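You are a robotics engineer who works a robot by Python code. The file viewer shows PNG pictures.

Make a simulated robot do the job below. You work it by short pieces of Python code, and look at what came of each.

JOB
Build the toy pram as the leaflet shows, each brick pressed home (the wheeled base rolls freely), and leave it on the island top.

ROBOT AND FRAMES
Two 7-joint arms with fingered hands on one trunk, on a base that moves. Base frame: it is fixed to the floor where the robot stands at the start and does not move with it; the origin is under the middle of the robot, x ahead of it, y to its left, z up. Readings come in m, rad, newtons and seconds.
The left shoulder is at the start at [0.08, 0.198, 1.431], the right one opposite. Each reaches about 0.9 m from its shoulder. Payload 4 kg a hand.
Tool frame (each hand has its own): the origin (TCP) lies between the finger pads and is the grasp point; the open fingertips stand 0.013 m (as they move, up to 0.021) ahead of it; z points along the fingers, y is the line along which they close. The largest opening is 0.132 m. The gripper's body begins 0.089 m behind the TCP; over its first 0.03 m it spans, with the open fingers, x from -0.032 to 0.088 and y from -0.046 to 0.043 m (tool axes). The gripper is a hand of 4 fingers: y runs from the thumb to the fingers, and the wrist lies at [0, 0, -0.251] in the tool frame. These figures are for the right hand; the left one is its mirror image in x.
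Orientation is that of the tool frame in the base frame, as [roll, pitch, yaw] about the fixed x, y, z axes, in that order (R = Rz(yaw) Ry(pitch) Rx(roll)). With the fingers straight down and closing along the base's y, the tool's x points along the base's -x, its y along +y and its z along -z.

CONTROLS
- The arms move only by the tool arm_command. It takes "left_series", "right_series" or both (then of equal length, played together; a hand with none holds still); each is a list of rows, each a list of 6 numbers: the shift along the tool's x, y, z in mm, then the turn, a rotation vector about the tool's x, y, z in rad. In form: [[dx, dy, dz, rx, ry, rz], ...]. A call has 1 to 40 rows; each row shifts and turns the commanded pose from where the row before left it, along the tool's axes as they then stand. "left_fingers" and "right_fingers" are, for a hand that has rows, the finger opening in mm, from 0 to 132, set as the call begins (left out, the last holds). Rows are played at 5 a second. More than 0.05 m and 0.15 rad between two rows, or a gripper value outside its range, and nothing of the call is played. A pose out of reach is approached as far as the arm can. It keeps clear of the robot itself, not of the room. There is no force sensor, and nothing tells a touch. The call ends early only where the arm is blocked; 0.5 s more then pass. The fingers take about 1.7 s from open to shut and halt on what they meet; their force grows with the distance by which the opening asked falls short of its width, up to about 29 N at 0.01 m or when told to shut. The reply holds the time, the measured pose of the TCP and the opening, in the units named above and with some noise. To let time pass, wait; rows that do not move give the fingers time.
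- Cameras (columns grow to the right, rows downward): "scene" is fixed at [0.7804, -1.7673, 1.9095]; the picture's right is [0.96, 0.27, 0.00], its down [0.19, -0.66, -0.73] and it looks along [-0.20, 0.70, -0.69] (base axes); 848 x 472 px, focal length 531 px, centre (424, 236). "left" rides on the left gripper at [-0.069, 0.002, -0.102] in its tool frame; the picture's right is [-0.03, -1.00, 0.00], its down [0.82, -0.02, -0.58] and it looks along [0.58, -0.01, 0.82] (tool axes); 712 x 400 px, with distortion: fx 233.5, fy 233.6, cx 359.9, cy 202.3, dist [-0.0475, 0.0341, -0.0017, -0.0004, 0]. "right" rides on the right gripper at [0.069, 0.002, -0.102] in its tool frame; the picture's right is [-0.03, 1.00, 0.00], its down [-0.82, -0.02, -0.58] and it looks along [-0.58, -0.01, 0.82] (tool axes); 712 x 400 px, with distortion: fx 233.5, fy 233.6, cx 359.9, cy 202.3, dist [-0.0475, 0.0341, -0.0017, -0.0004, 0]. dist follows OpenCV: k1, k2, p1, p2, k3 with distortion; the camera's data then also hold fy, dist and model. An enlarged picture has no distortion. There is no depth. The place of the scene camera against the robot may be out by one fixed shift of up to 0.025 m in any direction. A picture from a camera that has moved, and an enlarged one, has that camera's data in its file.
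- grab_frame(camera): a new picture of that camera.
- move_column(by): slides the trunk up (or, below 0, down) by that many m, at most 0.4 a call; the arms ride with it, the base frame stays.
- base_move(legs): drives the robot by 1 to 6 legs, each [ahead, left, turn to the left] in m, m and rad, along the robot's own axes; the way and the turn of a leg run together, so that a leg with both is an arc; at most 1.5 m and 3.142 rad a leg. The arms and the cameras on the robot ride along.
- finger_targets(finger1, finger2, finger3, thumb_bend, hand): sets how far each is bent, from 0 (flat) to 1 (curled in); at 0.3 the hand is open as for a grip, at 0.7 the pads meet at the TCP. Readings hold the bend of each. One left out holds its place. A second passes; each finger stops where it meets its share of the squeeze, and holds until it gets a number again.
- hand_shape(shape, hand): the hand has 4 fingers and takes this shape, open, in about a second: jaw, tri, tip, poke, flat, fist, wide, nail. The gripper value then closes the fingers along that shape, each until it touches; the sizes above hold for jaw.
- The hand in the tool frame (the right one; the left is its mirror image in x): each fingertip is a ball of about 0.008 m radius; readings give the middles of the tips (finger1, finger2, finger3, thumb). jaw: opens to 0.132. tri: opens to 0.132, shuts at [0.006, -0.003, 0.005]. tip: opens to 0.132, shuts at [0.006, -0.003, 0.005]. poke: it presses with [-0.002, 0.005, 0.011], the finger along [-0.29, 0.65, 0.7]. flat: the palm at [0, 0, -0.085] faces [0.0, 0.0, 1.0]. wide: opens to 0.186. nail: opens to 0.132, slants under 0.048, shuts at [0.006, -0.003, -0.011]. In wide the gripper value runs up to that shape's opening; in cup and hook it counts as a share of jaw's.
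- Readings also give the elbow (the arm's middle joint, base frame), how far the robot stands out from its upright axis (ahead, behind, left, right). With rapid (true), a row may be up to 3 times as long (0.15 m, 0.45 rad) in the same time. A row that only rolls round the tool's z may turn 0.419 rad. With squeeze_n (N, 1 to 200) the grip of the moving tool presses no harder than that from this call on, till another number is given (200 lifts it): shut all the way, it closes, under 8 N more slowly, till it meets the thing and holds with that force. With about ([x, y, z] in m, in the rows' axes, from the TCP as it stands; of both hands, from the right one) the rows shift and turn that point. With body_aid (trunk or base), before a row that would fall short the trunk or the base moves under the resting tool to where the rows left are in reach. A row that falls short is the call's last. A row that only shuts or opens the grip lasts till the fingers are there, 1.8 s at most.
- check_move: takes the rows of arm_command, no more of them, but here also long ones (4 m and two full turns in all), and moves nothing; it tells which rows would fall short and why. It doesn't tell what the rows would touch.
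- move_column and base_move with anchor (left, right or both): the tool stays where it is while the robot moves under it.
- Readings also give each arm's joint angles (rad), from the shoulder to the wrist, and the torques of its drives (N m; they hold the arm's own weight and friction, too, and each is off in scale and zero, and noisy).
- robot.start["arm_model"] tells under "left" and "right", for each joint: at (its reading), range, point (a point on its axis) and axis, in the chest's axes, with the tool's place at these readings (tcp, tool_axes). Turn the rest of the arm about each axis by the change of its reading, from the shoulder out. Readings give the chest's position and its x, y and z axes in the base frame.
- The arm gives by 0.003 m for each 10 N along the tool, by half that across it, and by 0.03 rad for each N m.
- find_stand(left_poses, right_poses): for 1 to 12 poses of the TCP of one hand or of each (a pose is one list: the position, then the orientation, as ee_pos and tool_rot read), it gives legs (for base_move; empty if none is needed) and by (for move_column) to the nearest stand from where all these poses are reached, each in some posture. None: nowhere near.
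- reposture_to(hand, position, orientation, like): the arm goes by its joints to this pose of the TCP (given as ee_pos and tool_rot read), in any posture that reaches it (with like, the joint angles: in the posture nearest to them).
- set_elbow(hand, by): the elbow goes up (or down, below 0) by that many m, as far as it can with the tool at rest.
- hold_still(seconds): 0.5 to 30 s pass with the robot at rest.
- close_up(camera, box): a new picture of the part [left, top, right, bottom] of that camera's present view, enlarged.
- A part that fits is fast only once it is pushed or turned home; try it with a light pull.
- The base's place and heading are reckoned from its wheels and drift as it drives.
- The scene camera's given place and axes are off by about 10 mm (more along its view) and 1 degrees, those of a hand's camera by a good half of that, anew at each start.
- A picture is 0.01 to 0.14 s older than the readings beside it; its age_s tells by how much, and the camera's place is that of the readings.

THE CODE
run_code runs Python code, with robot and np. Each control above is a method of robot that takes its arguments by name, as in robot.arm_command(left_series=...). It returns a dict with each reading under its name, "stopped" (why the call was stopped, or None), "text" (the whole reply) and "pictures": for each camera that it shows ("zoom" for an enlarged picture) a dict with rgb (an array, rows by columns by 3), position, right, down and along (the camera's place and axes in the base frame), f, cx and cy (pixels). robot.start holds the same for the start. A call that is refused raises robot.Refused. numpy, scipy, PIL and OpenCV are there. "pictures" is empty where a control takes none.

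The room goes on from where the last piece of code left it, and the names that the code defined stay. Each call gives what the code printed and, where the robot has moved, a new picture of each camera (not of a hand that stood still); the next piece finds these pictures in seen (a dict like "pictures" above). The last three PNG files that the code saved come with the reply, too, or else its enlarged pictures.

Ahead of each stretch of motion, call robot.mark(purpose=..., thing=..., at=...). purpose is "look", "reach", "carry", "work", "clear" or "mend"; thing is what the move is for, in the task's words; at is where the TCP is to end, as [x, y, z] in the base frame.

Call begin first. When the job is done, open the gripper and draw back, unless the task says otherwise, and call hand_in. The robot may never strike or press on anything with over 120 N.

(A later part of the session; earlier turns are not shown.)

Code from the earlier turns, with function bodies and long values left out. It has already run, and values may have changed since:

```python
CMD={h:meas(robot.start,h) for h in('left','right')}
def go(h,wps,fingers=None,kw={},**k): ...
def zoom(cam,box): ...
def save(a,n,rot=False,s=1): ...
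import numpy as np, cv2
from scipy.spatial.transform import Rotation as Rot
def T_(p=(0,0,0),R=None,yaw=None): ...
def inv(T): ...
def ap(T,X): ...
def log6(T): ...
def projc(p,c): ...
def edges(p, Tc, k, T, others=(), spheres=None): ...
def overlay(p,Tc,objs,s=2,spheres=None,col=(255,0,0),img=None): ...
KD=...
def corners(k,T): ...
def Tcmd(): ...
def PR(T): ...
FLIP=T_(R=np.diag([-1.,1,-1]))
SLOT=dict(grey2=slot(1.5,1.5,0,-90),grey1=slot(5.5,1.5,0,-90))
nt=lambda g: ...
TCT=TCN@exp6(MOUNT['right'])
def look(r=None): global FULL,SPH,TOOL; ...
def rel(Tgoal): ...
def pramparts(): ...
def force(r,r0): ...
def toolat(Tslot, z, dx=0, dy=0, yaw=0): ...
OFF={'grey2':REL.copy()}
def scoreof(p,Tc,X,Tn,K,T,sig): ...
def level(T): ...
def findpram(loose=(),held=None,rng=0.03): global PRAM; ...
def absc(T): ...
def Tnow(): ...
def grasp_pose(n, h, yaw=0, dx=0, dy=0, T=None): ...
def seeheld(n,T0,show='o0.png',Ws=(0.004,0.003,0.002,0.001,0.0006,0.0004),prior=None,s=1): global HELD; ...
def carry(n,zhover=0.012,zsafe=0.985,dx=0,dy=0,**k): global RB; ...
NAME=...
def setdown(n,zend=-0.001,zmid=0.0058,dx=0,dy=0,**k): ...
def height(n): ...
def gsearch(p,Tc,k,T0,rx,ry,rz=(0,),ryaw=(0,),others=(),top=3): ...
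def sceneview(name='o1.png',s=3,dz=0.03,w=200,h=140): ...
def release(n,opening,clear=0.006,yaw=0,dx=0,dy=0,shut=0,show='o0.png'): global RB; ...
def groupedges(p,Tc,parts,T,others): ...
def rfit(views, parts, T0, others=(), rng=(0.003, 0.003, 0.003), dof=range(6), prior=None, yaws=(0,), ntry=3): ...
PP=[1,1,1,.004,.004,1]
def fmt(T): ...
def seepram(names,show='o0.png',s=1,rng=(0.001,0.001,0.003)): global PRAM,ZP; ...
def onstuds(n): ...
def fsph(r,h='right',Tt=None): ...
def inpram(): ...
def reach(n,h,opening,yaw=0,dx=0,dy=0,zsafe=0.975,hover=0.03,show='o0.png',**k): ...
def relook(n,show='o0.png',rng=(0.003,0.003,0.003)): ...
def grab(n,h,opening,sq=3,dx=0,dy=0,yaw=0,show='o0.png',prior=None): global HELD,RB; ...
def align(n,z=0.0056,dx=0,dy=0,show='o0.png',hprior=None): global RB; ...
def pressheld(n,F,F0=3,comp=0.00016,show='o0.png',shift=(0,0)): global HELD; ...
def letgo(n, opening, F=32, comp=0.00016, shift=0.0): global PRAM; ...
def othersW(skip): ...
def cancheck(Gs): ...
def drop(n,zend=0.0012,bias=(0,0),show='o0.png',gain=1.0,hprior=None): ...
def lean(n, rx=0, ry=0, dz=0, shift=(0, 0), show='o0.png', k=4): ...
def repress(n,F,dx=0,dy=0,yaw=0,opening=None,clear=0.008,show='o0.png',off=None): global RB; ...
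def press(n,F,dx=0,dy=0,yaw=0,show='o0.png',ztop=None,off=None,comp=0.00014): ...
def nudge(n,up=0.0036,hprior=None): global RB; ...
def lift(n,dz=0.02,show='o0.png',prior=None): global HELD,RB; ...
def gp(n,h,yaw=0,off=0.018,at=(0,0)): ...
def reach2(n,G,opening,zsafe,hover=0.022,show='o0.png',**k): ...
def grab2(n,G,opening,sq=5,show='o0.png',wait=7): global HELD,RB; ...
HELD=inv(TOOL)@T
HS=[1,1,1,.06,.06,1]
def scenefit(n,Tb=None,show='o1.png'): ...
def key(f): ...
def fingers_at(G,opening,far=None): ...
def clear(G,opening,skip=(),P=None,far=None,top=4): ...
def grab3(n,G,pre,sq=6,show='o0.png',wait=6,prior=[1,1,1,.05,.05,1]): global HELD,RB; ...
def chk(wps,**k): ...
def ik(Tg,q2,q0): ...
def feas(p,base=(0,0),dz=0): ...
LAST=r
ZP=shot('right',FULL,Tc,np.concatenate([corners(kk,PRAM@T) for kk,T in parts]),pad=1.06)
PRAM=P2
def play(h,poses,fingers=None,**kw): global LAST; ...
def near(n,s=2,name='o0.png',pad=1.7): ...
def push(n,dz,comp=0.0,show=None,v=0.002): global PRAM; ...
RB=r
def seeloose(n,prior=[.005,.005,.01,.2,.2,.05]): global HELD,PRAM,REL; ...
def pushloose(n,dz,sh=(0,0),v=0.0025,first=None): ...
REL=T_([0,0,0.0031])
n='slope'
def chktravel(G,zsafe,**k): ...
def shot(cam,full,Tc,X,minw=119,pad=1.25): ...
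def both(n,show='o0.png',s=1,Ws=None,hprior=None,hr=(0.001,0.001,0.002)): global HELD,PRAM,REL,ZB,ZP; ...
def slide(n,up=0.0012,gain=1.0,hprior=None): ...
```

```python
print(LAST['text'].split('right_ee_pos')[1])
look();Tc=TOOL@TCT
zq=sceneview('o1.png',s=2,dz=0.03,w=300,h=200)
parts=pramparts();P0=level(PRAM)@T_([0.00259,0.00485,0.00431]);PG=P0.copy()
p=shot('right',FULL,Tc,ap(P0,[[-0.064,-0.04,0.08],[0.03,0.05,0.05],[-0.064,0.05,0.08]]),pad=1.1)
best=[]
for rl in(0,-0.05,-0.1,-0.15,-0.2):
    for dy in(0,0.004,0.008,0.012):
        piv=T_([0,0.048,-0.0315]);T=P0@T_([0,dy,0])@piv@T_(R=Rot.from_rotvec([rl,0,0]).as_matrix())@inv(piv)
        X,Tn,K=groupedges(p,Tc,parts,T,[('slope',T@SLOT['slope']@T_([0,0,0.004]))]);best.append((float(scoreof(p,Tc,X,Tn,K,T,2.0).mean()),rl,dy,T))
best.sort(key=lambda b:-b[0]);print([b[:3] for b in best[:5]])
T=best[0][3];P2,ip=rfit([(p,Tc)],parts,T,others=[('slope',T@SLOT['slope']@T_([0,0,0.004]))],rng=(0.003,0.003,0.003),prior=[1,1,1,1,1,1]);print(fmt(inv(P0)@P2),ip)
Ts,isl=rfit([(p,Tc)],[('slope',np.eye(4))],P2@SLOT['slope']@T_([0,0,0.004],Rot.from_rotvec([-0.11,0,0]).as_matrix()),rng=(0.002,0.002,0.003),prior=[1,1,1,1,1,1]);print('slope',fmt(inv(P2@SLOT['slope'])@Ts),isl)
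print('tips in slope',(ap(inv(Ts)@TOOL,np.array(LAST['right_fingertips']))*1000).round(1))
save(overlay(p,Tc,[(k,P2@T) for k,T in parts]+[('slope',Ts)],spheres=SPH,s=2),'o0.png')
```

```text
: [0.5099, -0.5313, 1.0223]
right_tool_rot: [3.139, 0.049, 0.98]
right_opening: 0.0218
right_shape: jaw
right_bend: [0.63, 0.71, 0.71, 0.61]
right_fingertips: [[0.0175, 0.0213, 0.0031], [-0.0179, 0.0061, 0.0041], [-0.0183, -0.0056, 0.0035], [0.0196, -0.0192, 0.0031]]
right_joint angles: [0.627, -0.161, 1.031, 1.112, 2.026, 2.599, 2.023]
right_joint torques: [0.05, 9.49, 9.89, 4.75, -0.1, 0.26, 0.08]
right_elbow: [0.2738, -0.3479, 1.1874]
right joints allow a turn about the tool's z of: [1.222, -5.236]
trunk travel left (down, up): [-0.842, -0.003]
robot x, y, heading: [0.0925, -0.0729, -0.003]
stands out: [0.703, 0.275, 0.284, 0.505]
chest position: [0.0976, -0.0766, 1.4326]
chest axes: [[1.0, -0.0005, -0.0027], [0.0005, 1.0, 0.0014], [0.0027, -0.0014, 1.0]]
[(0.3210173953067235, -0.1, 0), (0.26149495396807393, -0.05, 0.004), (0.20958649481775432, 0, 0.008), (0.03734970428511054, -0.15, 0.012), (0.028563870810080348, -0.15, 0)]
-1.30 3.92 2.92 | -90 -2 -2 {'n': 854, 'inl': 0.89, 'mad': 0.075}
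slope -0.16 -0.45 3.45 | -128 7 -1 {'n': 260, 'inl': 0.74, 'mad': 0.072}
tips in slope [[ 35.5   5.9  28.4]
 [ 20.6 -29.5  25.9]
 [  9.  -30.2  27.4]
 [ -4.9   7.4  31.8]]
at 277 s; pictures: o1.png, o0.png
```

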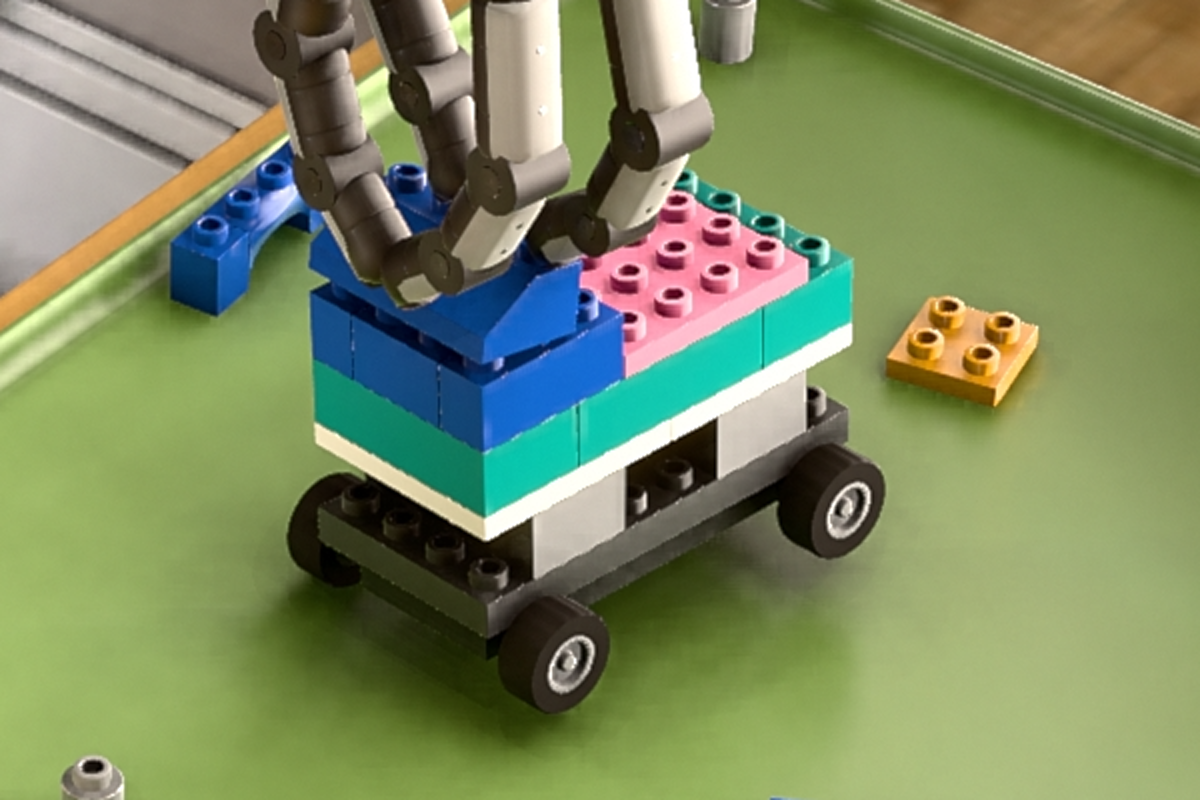

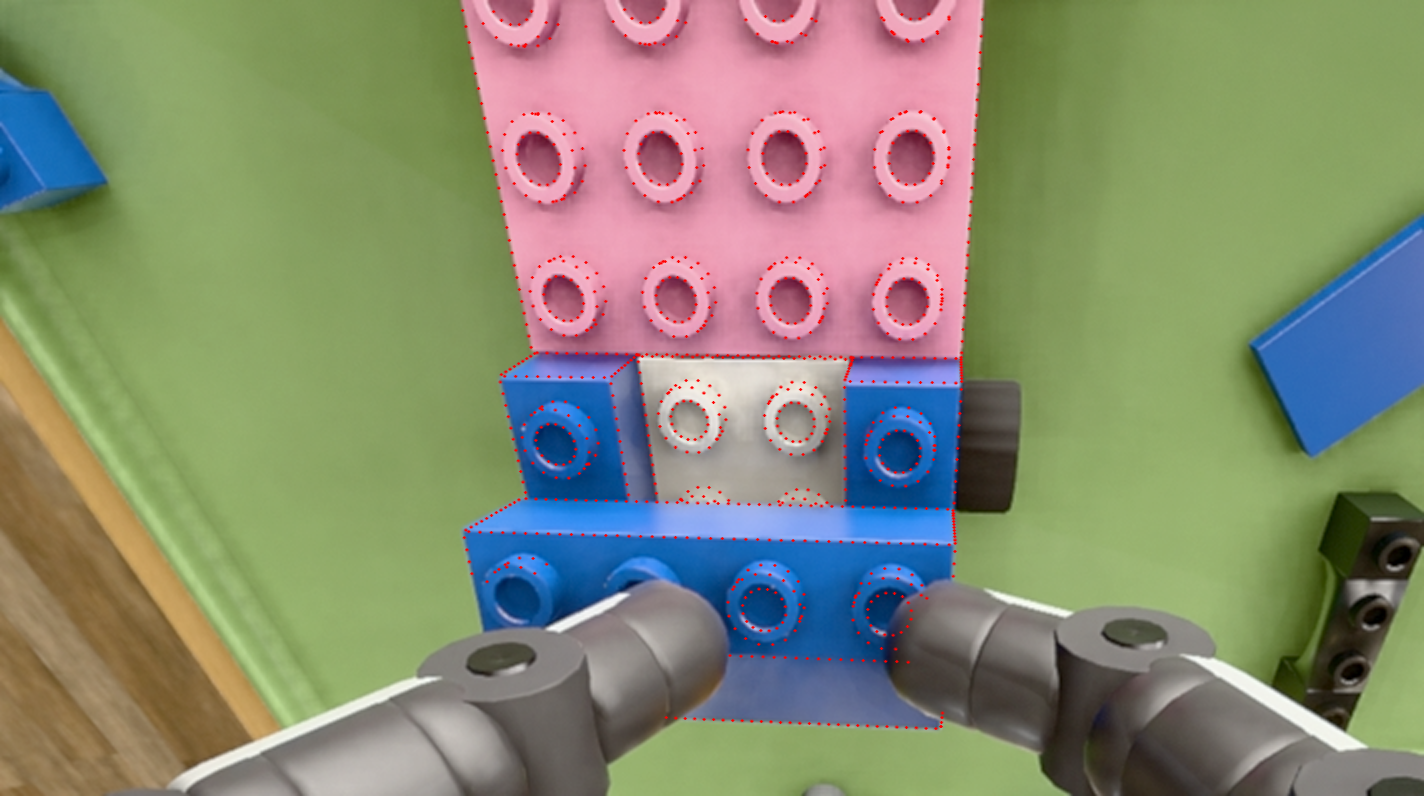

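```python
def freefit(P,Ts,show='o0.png'):
    look();Tc=TOOL@TCT;parts=pramparts()
    p=shot('right',FULL,Tc,ap(P,[[-0.064,-0.04,0.08],[0.03,0.05,0.05],[-0.064,0.05,0.08]]),pad=1.1);O=inv(P)@Ts
    P,ip=rfit([(p,Tc)],parts,P,others=[(KD[n],Ts)],rng=(0.004,0.004,0.003),prior=[1,1,1,1,1,1])
    Ts,isl=rfit([(p,Tc)],[(KD[n],np.eye(4))],P@O,rng=(0.002,0.002,0.003),prior=[1,1,1,1,1,1])
    print('pram',fmt(inv(PG)@P),ip,'\npart',fmt(inv(P@SLOT[n])@Ts),isl)
    if show:save(overlay(p,Tc,[(k,P@T) for k,T in parts]+[(KD[n],Ts)],spheres=SPH,s=2),show)
    return P,Ts
P2,Ts=freefit(P2,Ts,None)
rl=log6(inv(level(P2))@P2)[3];print('lean',rl)
piv=T_(ap(P2,[0,0.046,-0.0315]),level(P2)[:3,:3]);C=Tcmd()
Ms=[piv@T_(R=Rot.from_rotvec([-rl*f,0,0]).as_matrix())@inv(piv) for f in(0.12,0.3,0.5,0.7,0.86,0.97)]
poses=[PR(M@C) for M in Ms];print(((poses[-1][0]-C[:3,3])@level(P2)[:3,:3]*1000).round(1))
robot.mark(purpose='mend',thing=NAME[n],at=poses[-1][0].tolist())
if -0.13<rl<-0.05:
    r=play('right',poses);print('force',force(r,RB),(np.array(r['right_fingertips'])*1000).round(1).tolist())
    P2,Ts=freefit(Ms[-1]@P2,Ms[-1]@Ts)
    zq=sceneview('o1.png',s=2,dz=0.03,w=300,h=200)
```

```text
pram -1.40 3.92 2.92 | -90 0 -2 {'n': 858, 'inl': 0.89, 'mad': 0.071} 
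part -0.12 -0.48 3.33 | -124 3 -1 {'n': 260, 'inl': 0.75, 'mad': 0.084}
lean -0.09001959315146776
[ -0.  -11.4  -4.8]
right t 278.2 pos [ 0.5204 -0.537   1.0163] err mm [-1.  -0.4  2.7] rot err [-0.0007 -0.0049 -0.0045] open 0.0194 stop None
force 3.0 [[18.3, 18.1, 1.3], [-17.9, 6.1, 4.1], [-18.3, -5.6, 3.5], [19.0, -17.2, 1.5]]
pram -3.29 0.41 -1.00 | -4 -1 -5 {'n': 883, 'inl': 0.88, 'mad': 0.073} 
part -0.57 -0.43 3.64 | -238 79 -23 {'n': 246, 'inl': 0.77, 'mad': 0.093}
at 278 s; pictures: scene, right, o0.png, o1.png
```

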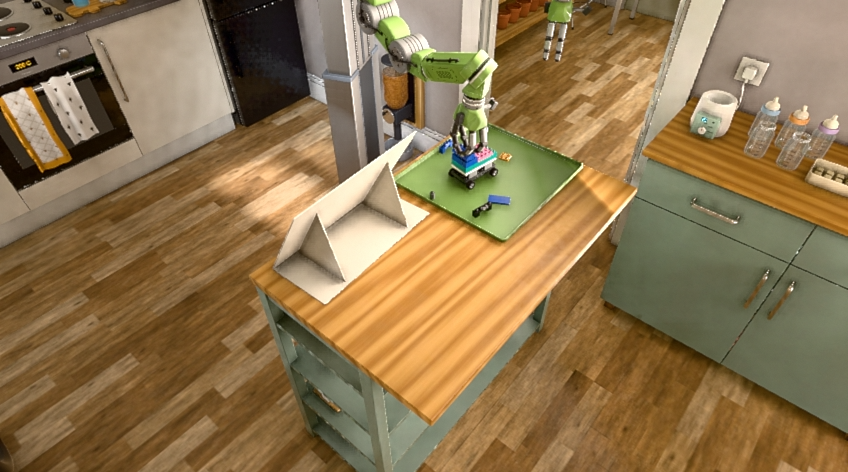

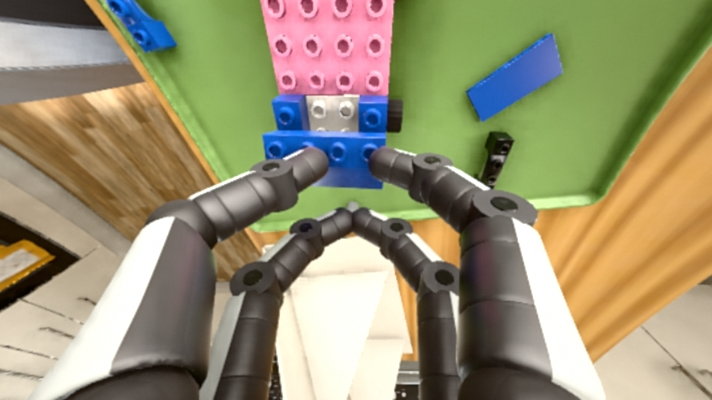

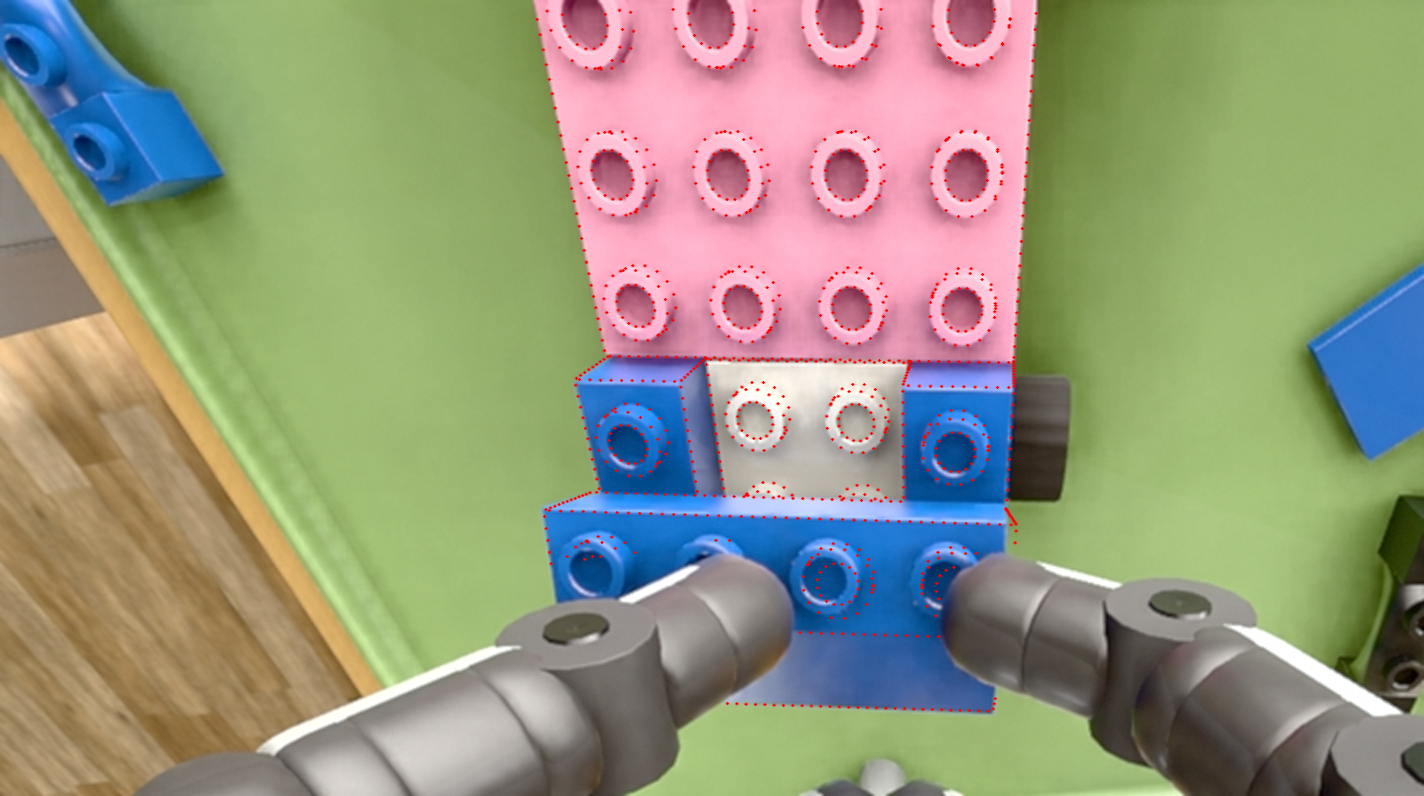

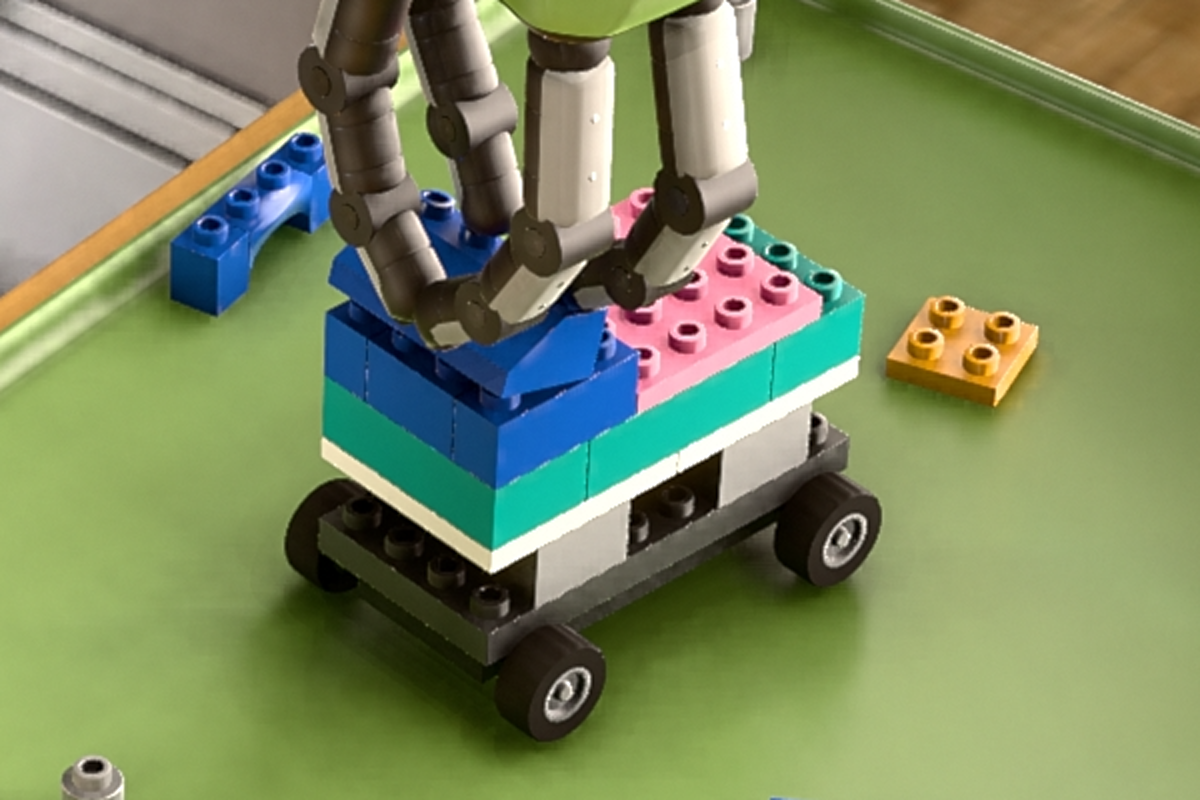

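```python
r=play('right',[CMD['right']],fingers=28,squeeze_n=8);print('force',force(r,RB),(np.array(r['right_fingertips'])*1000).round(1).tolist())
def freefit(P,Ts,show='o0.png',rng=(0.002,0.002,0.002)):
    look();Tc=TOOL@TCT;parts=pramparts()
    p=shot('right',FULL,Tc,ap(P,[[-0.064,-0.04,0.08],[0.02,0.04,0.05],[-0.064,0.04,0.08]]),pad=1.1);O=inv(P)@Ts
    P,ip=rfit([(p,Tc)],parts,P,others=[(KD[n],Ts)],rng=(0.004,0.004,0.003),prior=[1,1,1,.02,.02,1])
    z=shot('right',FULL,Tc,corners(KD[n],P@O),pad=1.3);res=[]
    for rx in(0,-0.08,-0.16,-0.23):
        T0=P@SLOT[n]@T_([0,0,-rx*0.016],Rot.from_rotvec([rx,0,0]).as_matrix())
        res.append(rfit([(z,Tc)],[(KD[n],np.eye(4))],T0,rng=rng,prior=[.002,.002,.003,.1,.03,.02]))
    Ts,isl=max(res,key=lambda r:r[1]['inl'])
    print('pram',fmt(inv(PG)@P),ip,'\npart',fmt(inv(P@SLOT[n])@Ts),isl)
    print('tips in part',(ap(inv(Ts)@TOOL,np.array(LAST['right_fingertips']))*1000).round(1).tolist())
    if show:save(overlay(z,Tc,[(k,P@T) for k,T in parts]+[(KD[n],Ts)],spheres=SPH,s=2),show)
    return P,Ts
P2,Ts=freefit(P2,Ts)
zq=sceneview('o1.png',s=3,dz=0.06,w=170,h=110)
```

```text
right t 279.4 pos [ 0.5218 -0.5367  1.0193] err mm [ 0.4 -0.1  5.7] rot err [ 0.0016 -0.0052 -0.0005] open 0.0273 stop None
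force 4.6 [[17.7, 22.9, 5.2], [-18.1, 21.6, 5.1], [-17.7, -22.1, 4.8], [17.9, -21.5, 4.5]]
pram -1.37 -1.02 0.25 | -2 -1 -3 {'n': 850, 'inl': 0.87, 'mad': 0.079} 
part -0.00 -0.87 2.44 | -122 -1 -3 {'n': 263, 'inl': 0.94, 'mad': 0.066}
tips in part [[35.4, 8.6, 26.6], [34.6, -27.1, 24.2], [-8.9, -27.6, 28.2], [-8.7, 7.9, 31.1]]
at 280 s; pictures: scene, right, o0.png, o1.png
```

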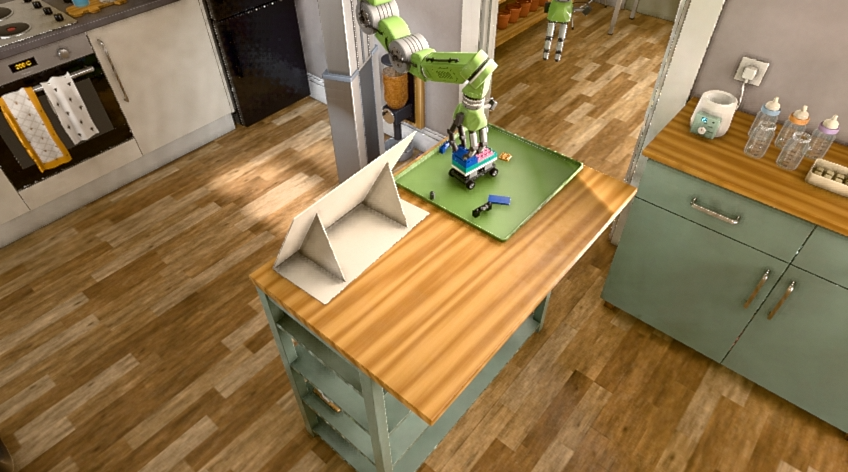

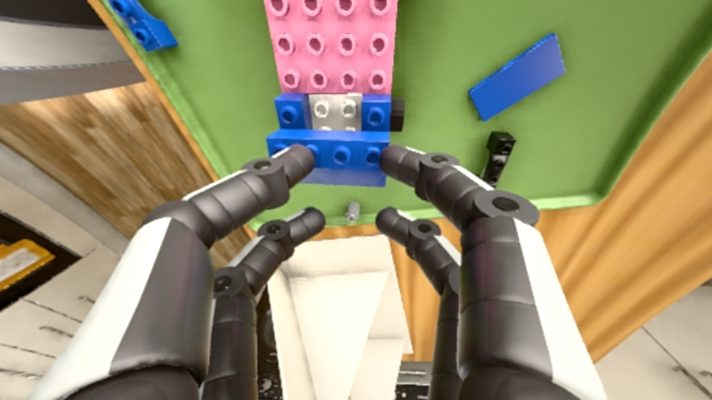

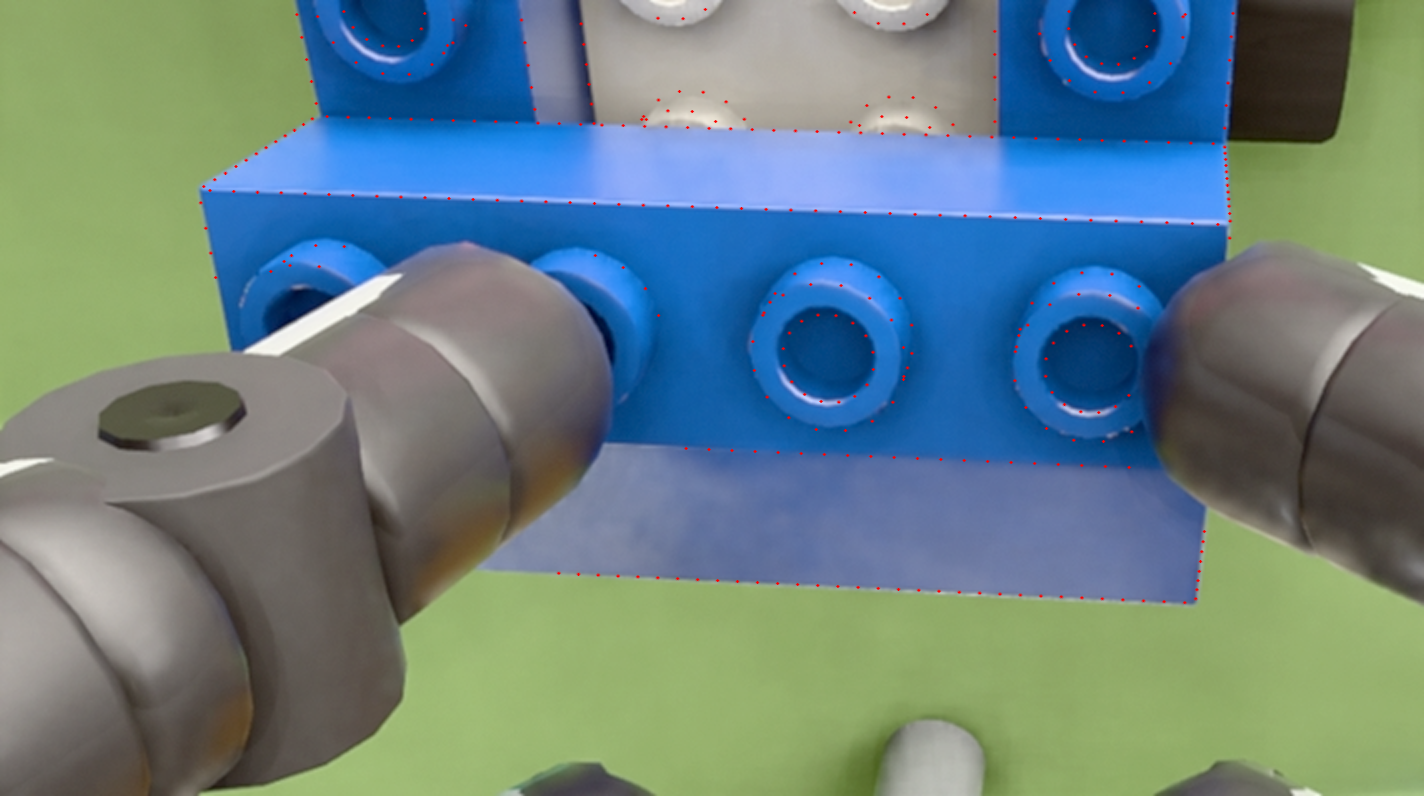

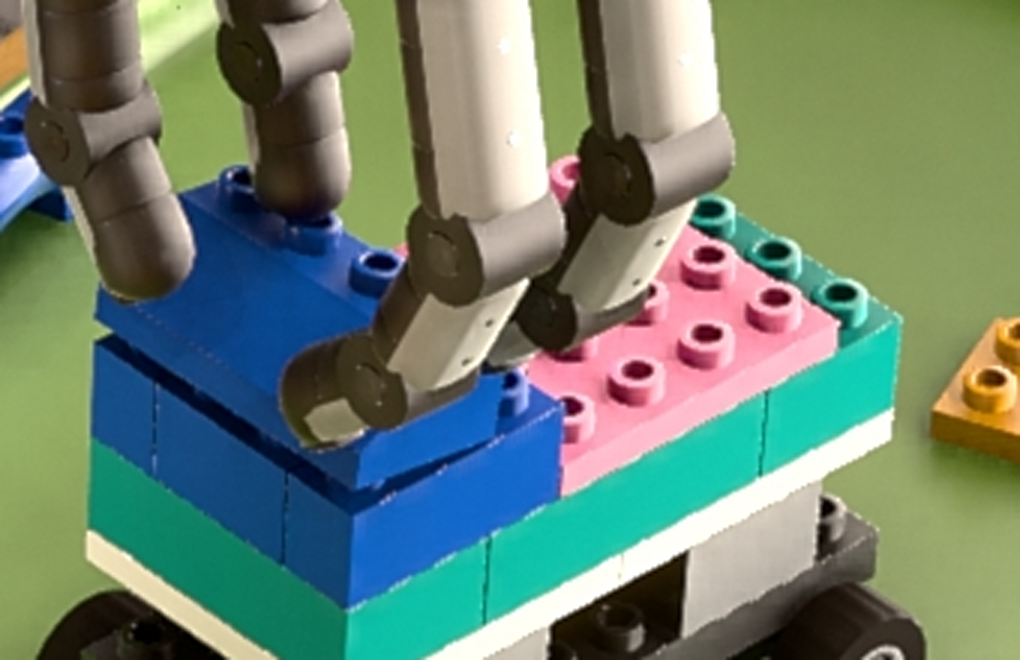

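```python
PRAM=level(P2);OFF[n]=inv(P2@SLOT[n])@Ts
G=toolat(PRAM@SLOT[n],0.040,0,-0.013,-np.pi/2);c=rel(G);p_,R_=CMD['right'];c=(c[0]+[0,0,0.0022],c[1])
print(((c[0]-p_)@PRAM[:3,:3]*1000).round(1))
robot.mark(purpose='mend',thing=NAME[n],at=toolat(PRAM@SLOT[n],0.0325,0,-0.013,-np.pi/2)[:3,3].tolist())
r=go('right',[(p_+[0,0,0.0145],R_),c],v=0.008,vstart=0.005,acc=0.005,vend=0.004,blend=0.003);RB=r
P2,Ts=freefit(PRAM,PRAM@OFF[n] if False else PRAM@SLOT[n]@OFF[n]);PRAM=level(P2)
```

```text
[-6.2 13.  11.4]
right t 281.2 pos [ 0.5046 -0.5346  1.0275] err mm [-2.5 -0.2  2.5] rot err [-0.0039 -0.0035  0.0008] open 0.0281 stop None
pram -2.59 0.73 -1.42 | 6 -8 -4 {'n': 834, 'inl': 0.89, 'mad': 0.087} 
part -0.11 -0.44 2.33 | -140 -9 1 {'n': 324, 'inl': 0.93, 'mad': 0.062}
tips in part [[21.7, 0.3, 39.3], [21.7, -35.2, 35.3], [-22.0, -34.9, 35.7], [-21.2, 1.4, 39.7]]
at 281 s; pictures: scene, right, o0.png
```

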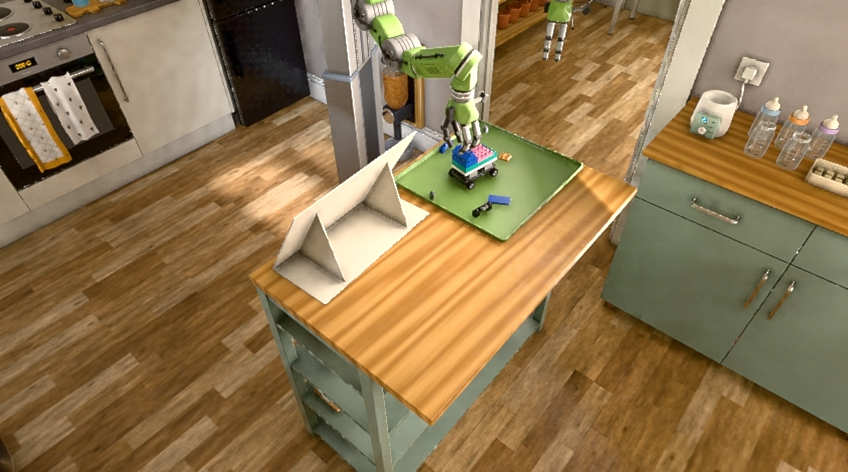

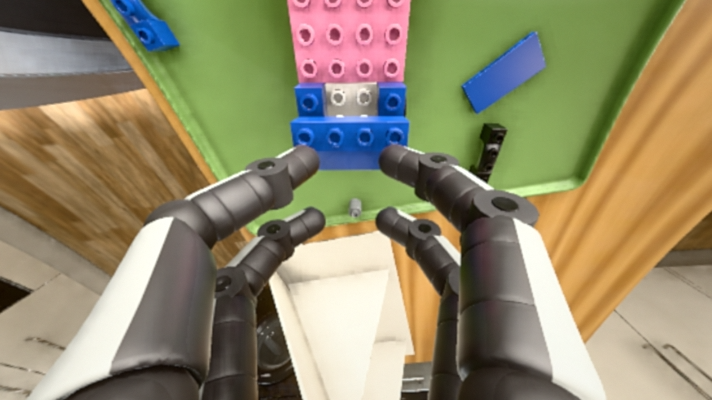

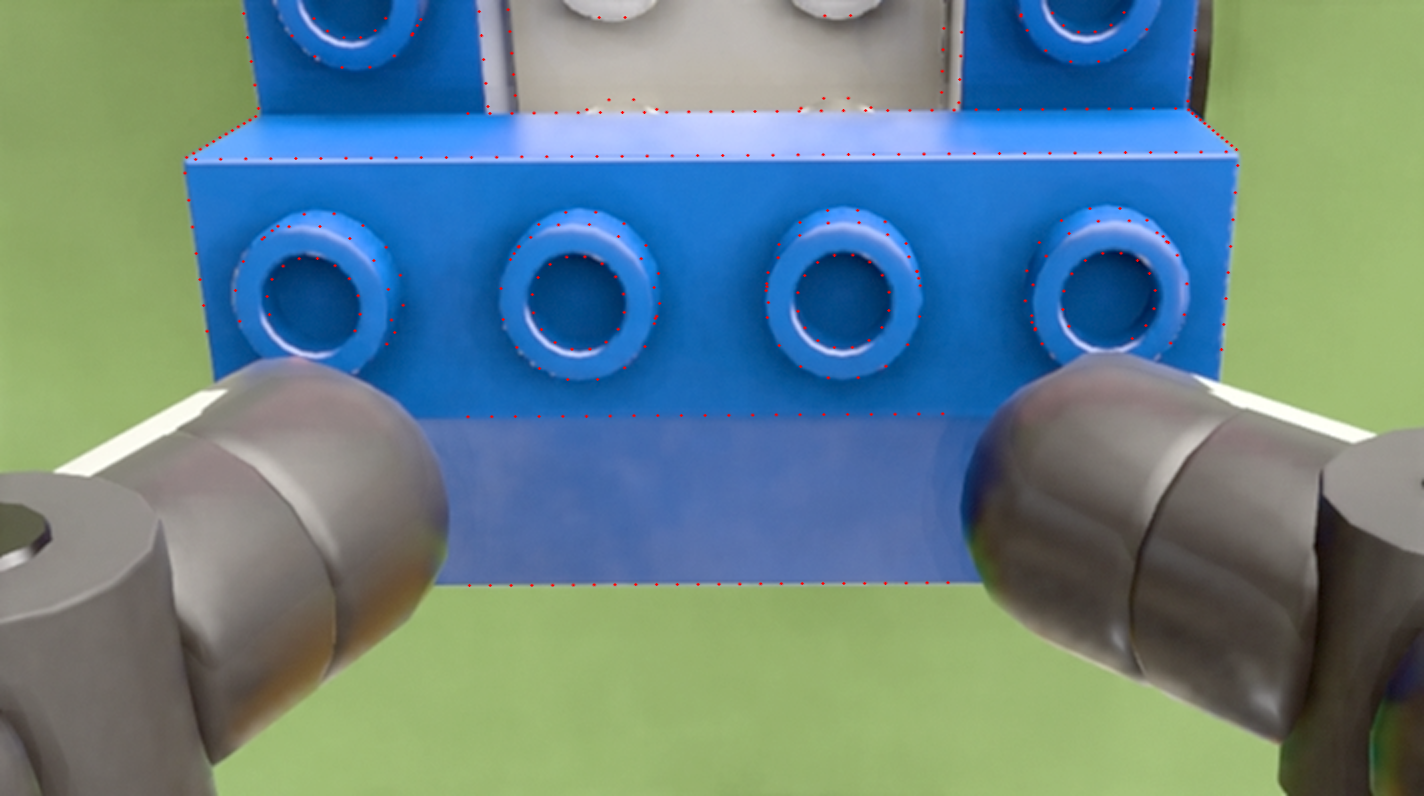

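```python
robot.mark(purpose='work',thing=NAME[n],at=toolat(PRAM@SLOT[n],0.0317,0,-0.013,-np.pi/2)[:3,3].tolist())
p_,R_=CMD['right'];Pl=level(PRAM)
r=play('right',[(p_+[0,0,-d]+Pl[:3,1]*max(0,d-0.008)*0.12,R_) for d in(0.0035,0.0065,0.009,0.0115,0.014,0.0165)]);print('force',force(r,RB),(np.array(r['right_fingertips'])*1000).round(1).tolist())
look();OFF[n]=T_([0,0,0.001]);HELD=inv(TOOL)@PRAM@SLOT[n];findpram([n],rng=0.01)
P2,Ts=freefit(PRAM,PRAM@SLOT[n]);PRAM=level(P2)
zq=sceneview('o1.png',s=3,dz=0.06,w=170,h=110)
```

```text
right t 282.8 pos [ 0.5044 -0.5337  1.0181] err mm [-1.9  0.1  9.6] rot err [ 0.0021 -0.0052  0.0007] open 0.0295 stop None
force 11.2 [[18.2, 20.9, 4.7], [-18.1, 21.6, 5.1], [-17.7, -22.1, 4.8], [19.8, -21.1, 3.3]]
roll search: dx 1 dy 0 mm, score 0.412; next best 0.183 at -15
pram -1.70 0.54 -1.83 | 4 -5 -5 {'n': 811, 'inl': 0.88, 'mad': 0.072} 
part -0.13 -0.55 1.82 | -141 2 2 {'n': 294, 'inl': 0.93, 'mad': 0.07}
tips in part [[20.0, 1.5, 31.3], [20.8, -34.4, 25.9], [-22.9, -34.1, 26.0], [-22.0, 2.8, 32.6]]
at 283 s; pictures: scene, right, o0.png, o1.png
```

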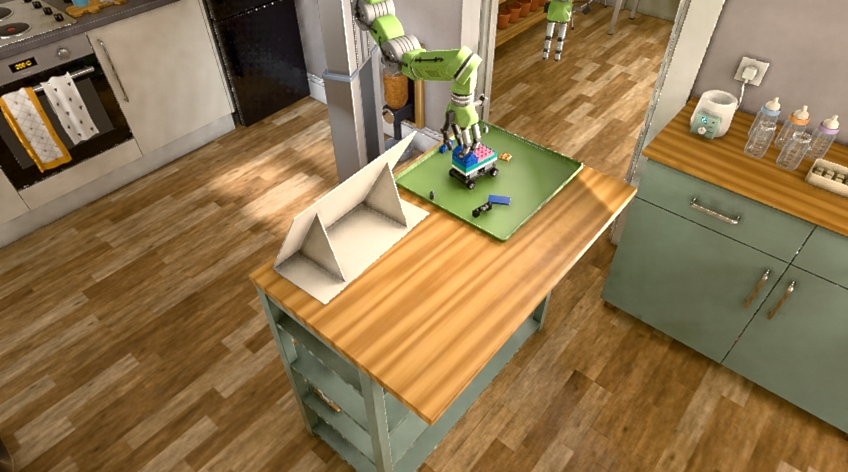

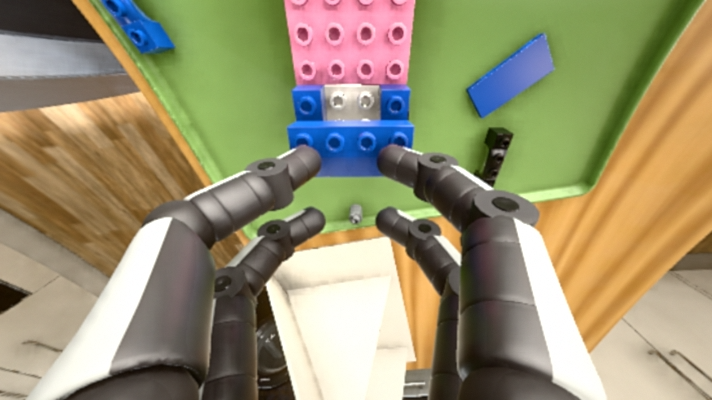

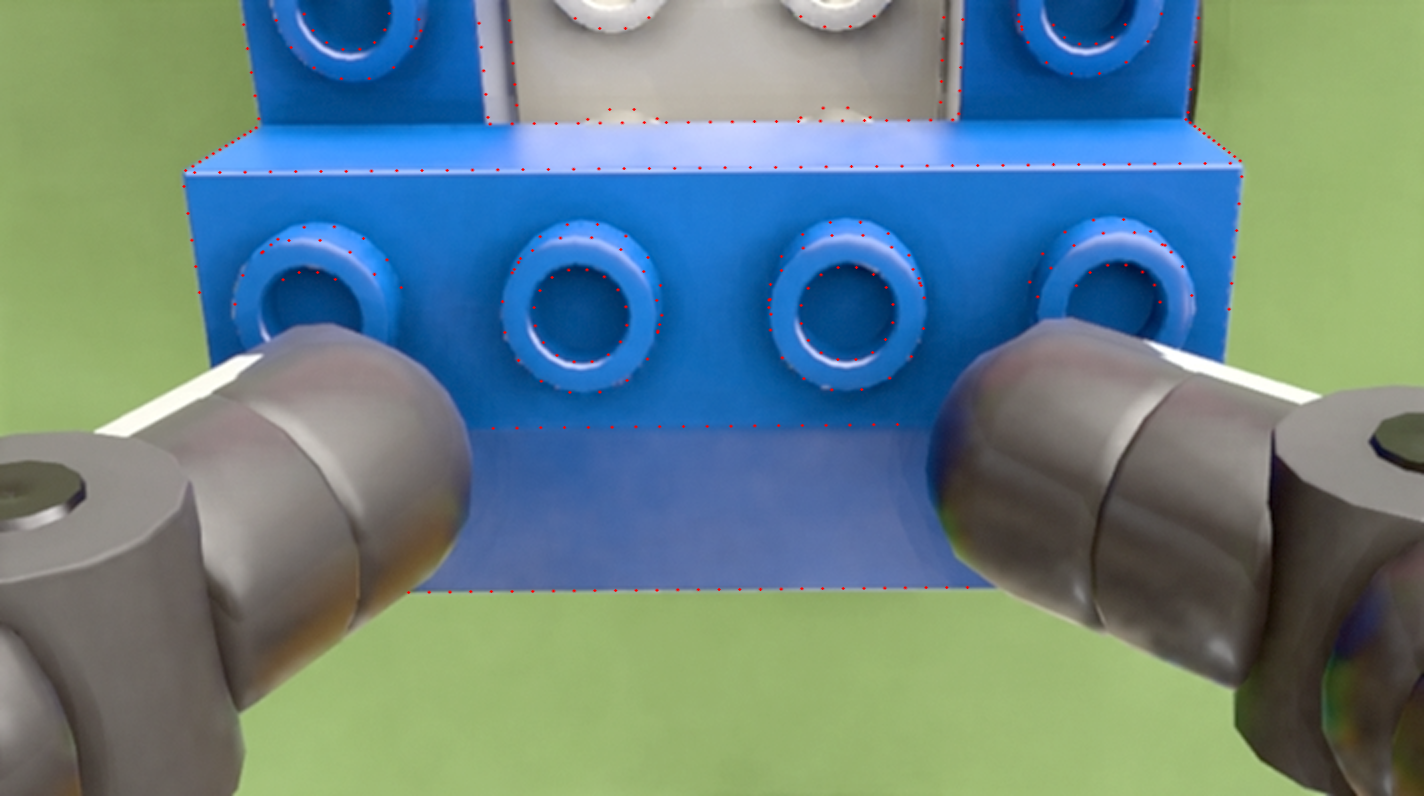

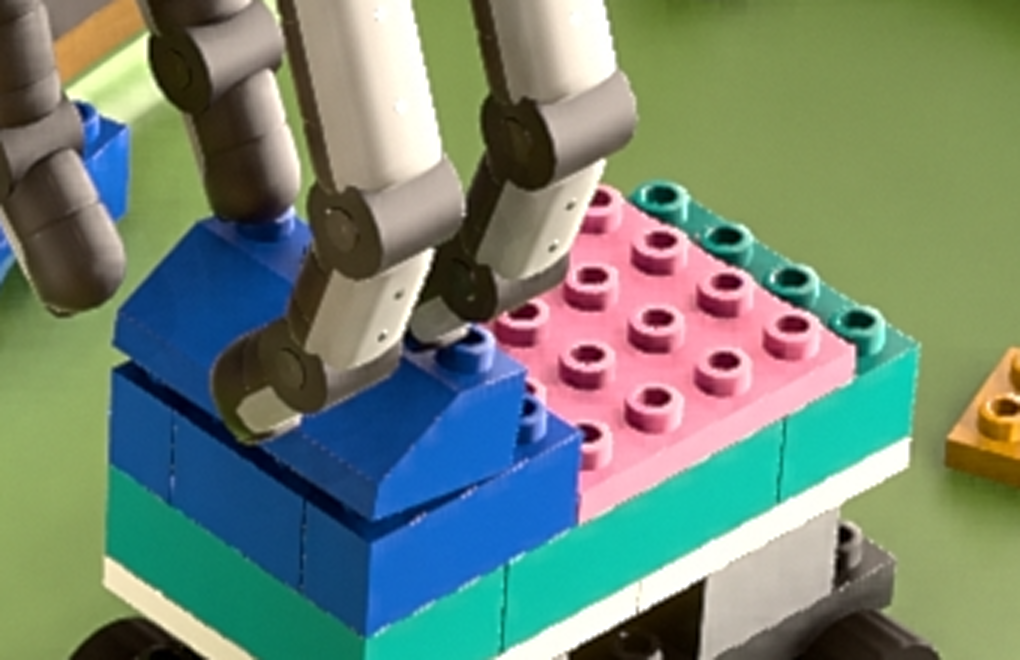

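```python
p_,R_=CMD['right'];Pl=level(PRAM)
r=play('right',[(p_+[0,0,-d]+Pl[:3,1]*d*0.08,R_) for d in(0.003,0.006,0.0085,0.011)]);print('force',force(r,RB),(np.array(r['right_fingertips'])*1000).round(1).tolist())
look();findpram([n],rng=0.01)
P2,Ts=freefit(PRAM,PRAM@SLOT[n]);PRAM=level(P2)
zq=sceneview('o1.png',s=3,dz=0.06,w=170,h=110)
```

```text
right t 284.2 pos [ 0.5055 -0.5317  1.0177] err mm [-0.1  1.6 20.2] rot err [ 0.0149 -0.015   0.0017] open 0.0282 stop None
force 27.3 [[18.2, 20.9, 4.7], [-18.1, 21.6, 5.1], [-17.7, -22.1, 4.8], [17.9, -20.0, 4.3]]
roll search: dx 5 dy 0 mm, score 0.416; next best 0.185 at -11
POOR FIT
pram 3.29 0.13 -0.91 | 2 -6 -5 {'n': 770, 'inl': 0.89, 'mad': 0.083} 
part -0.00 -0.42 -0.42 | 9 -5 3 {'n': 295, 'inl': 0.93, 'mad': 0.074}
tips in part [[19.3, 2.9, 31.3], [20.1, -33.4, 30.9], [-23.6, -33.1, 31.3], [-21.6, 2.5, 31.8]]
at 284 s; pictures: scene, o0.png, o1.png
```

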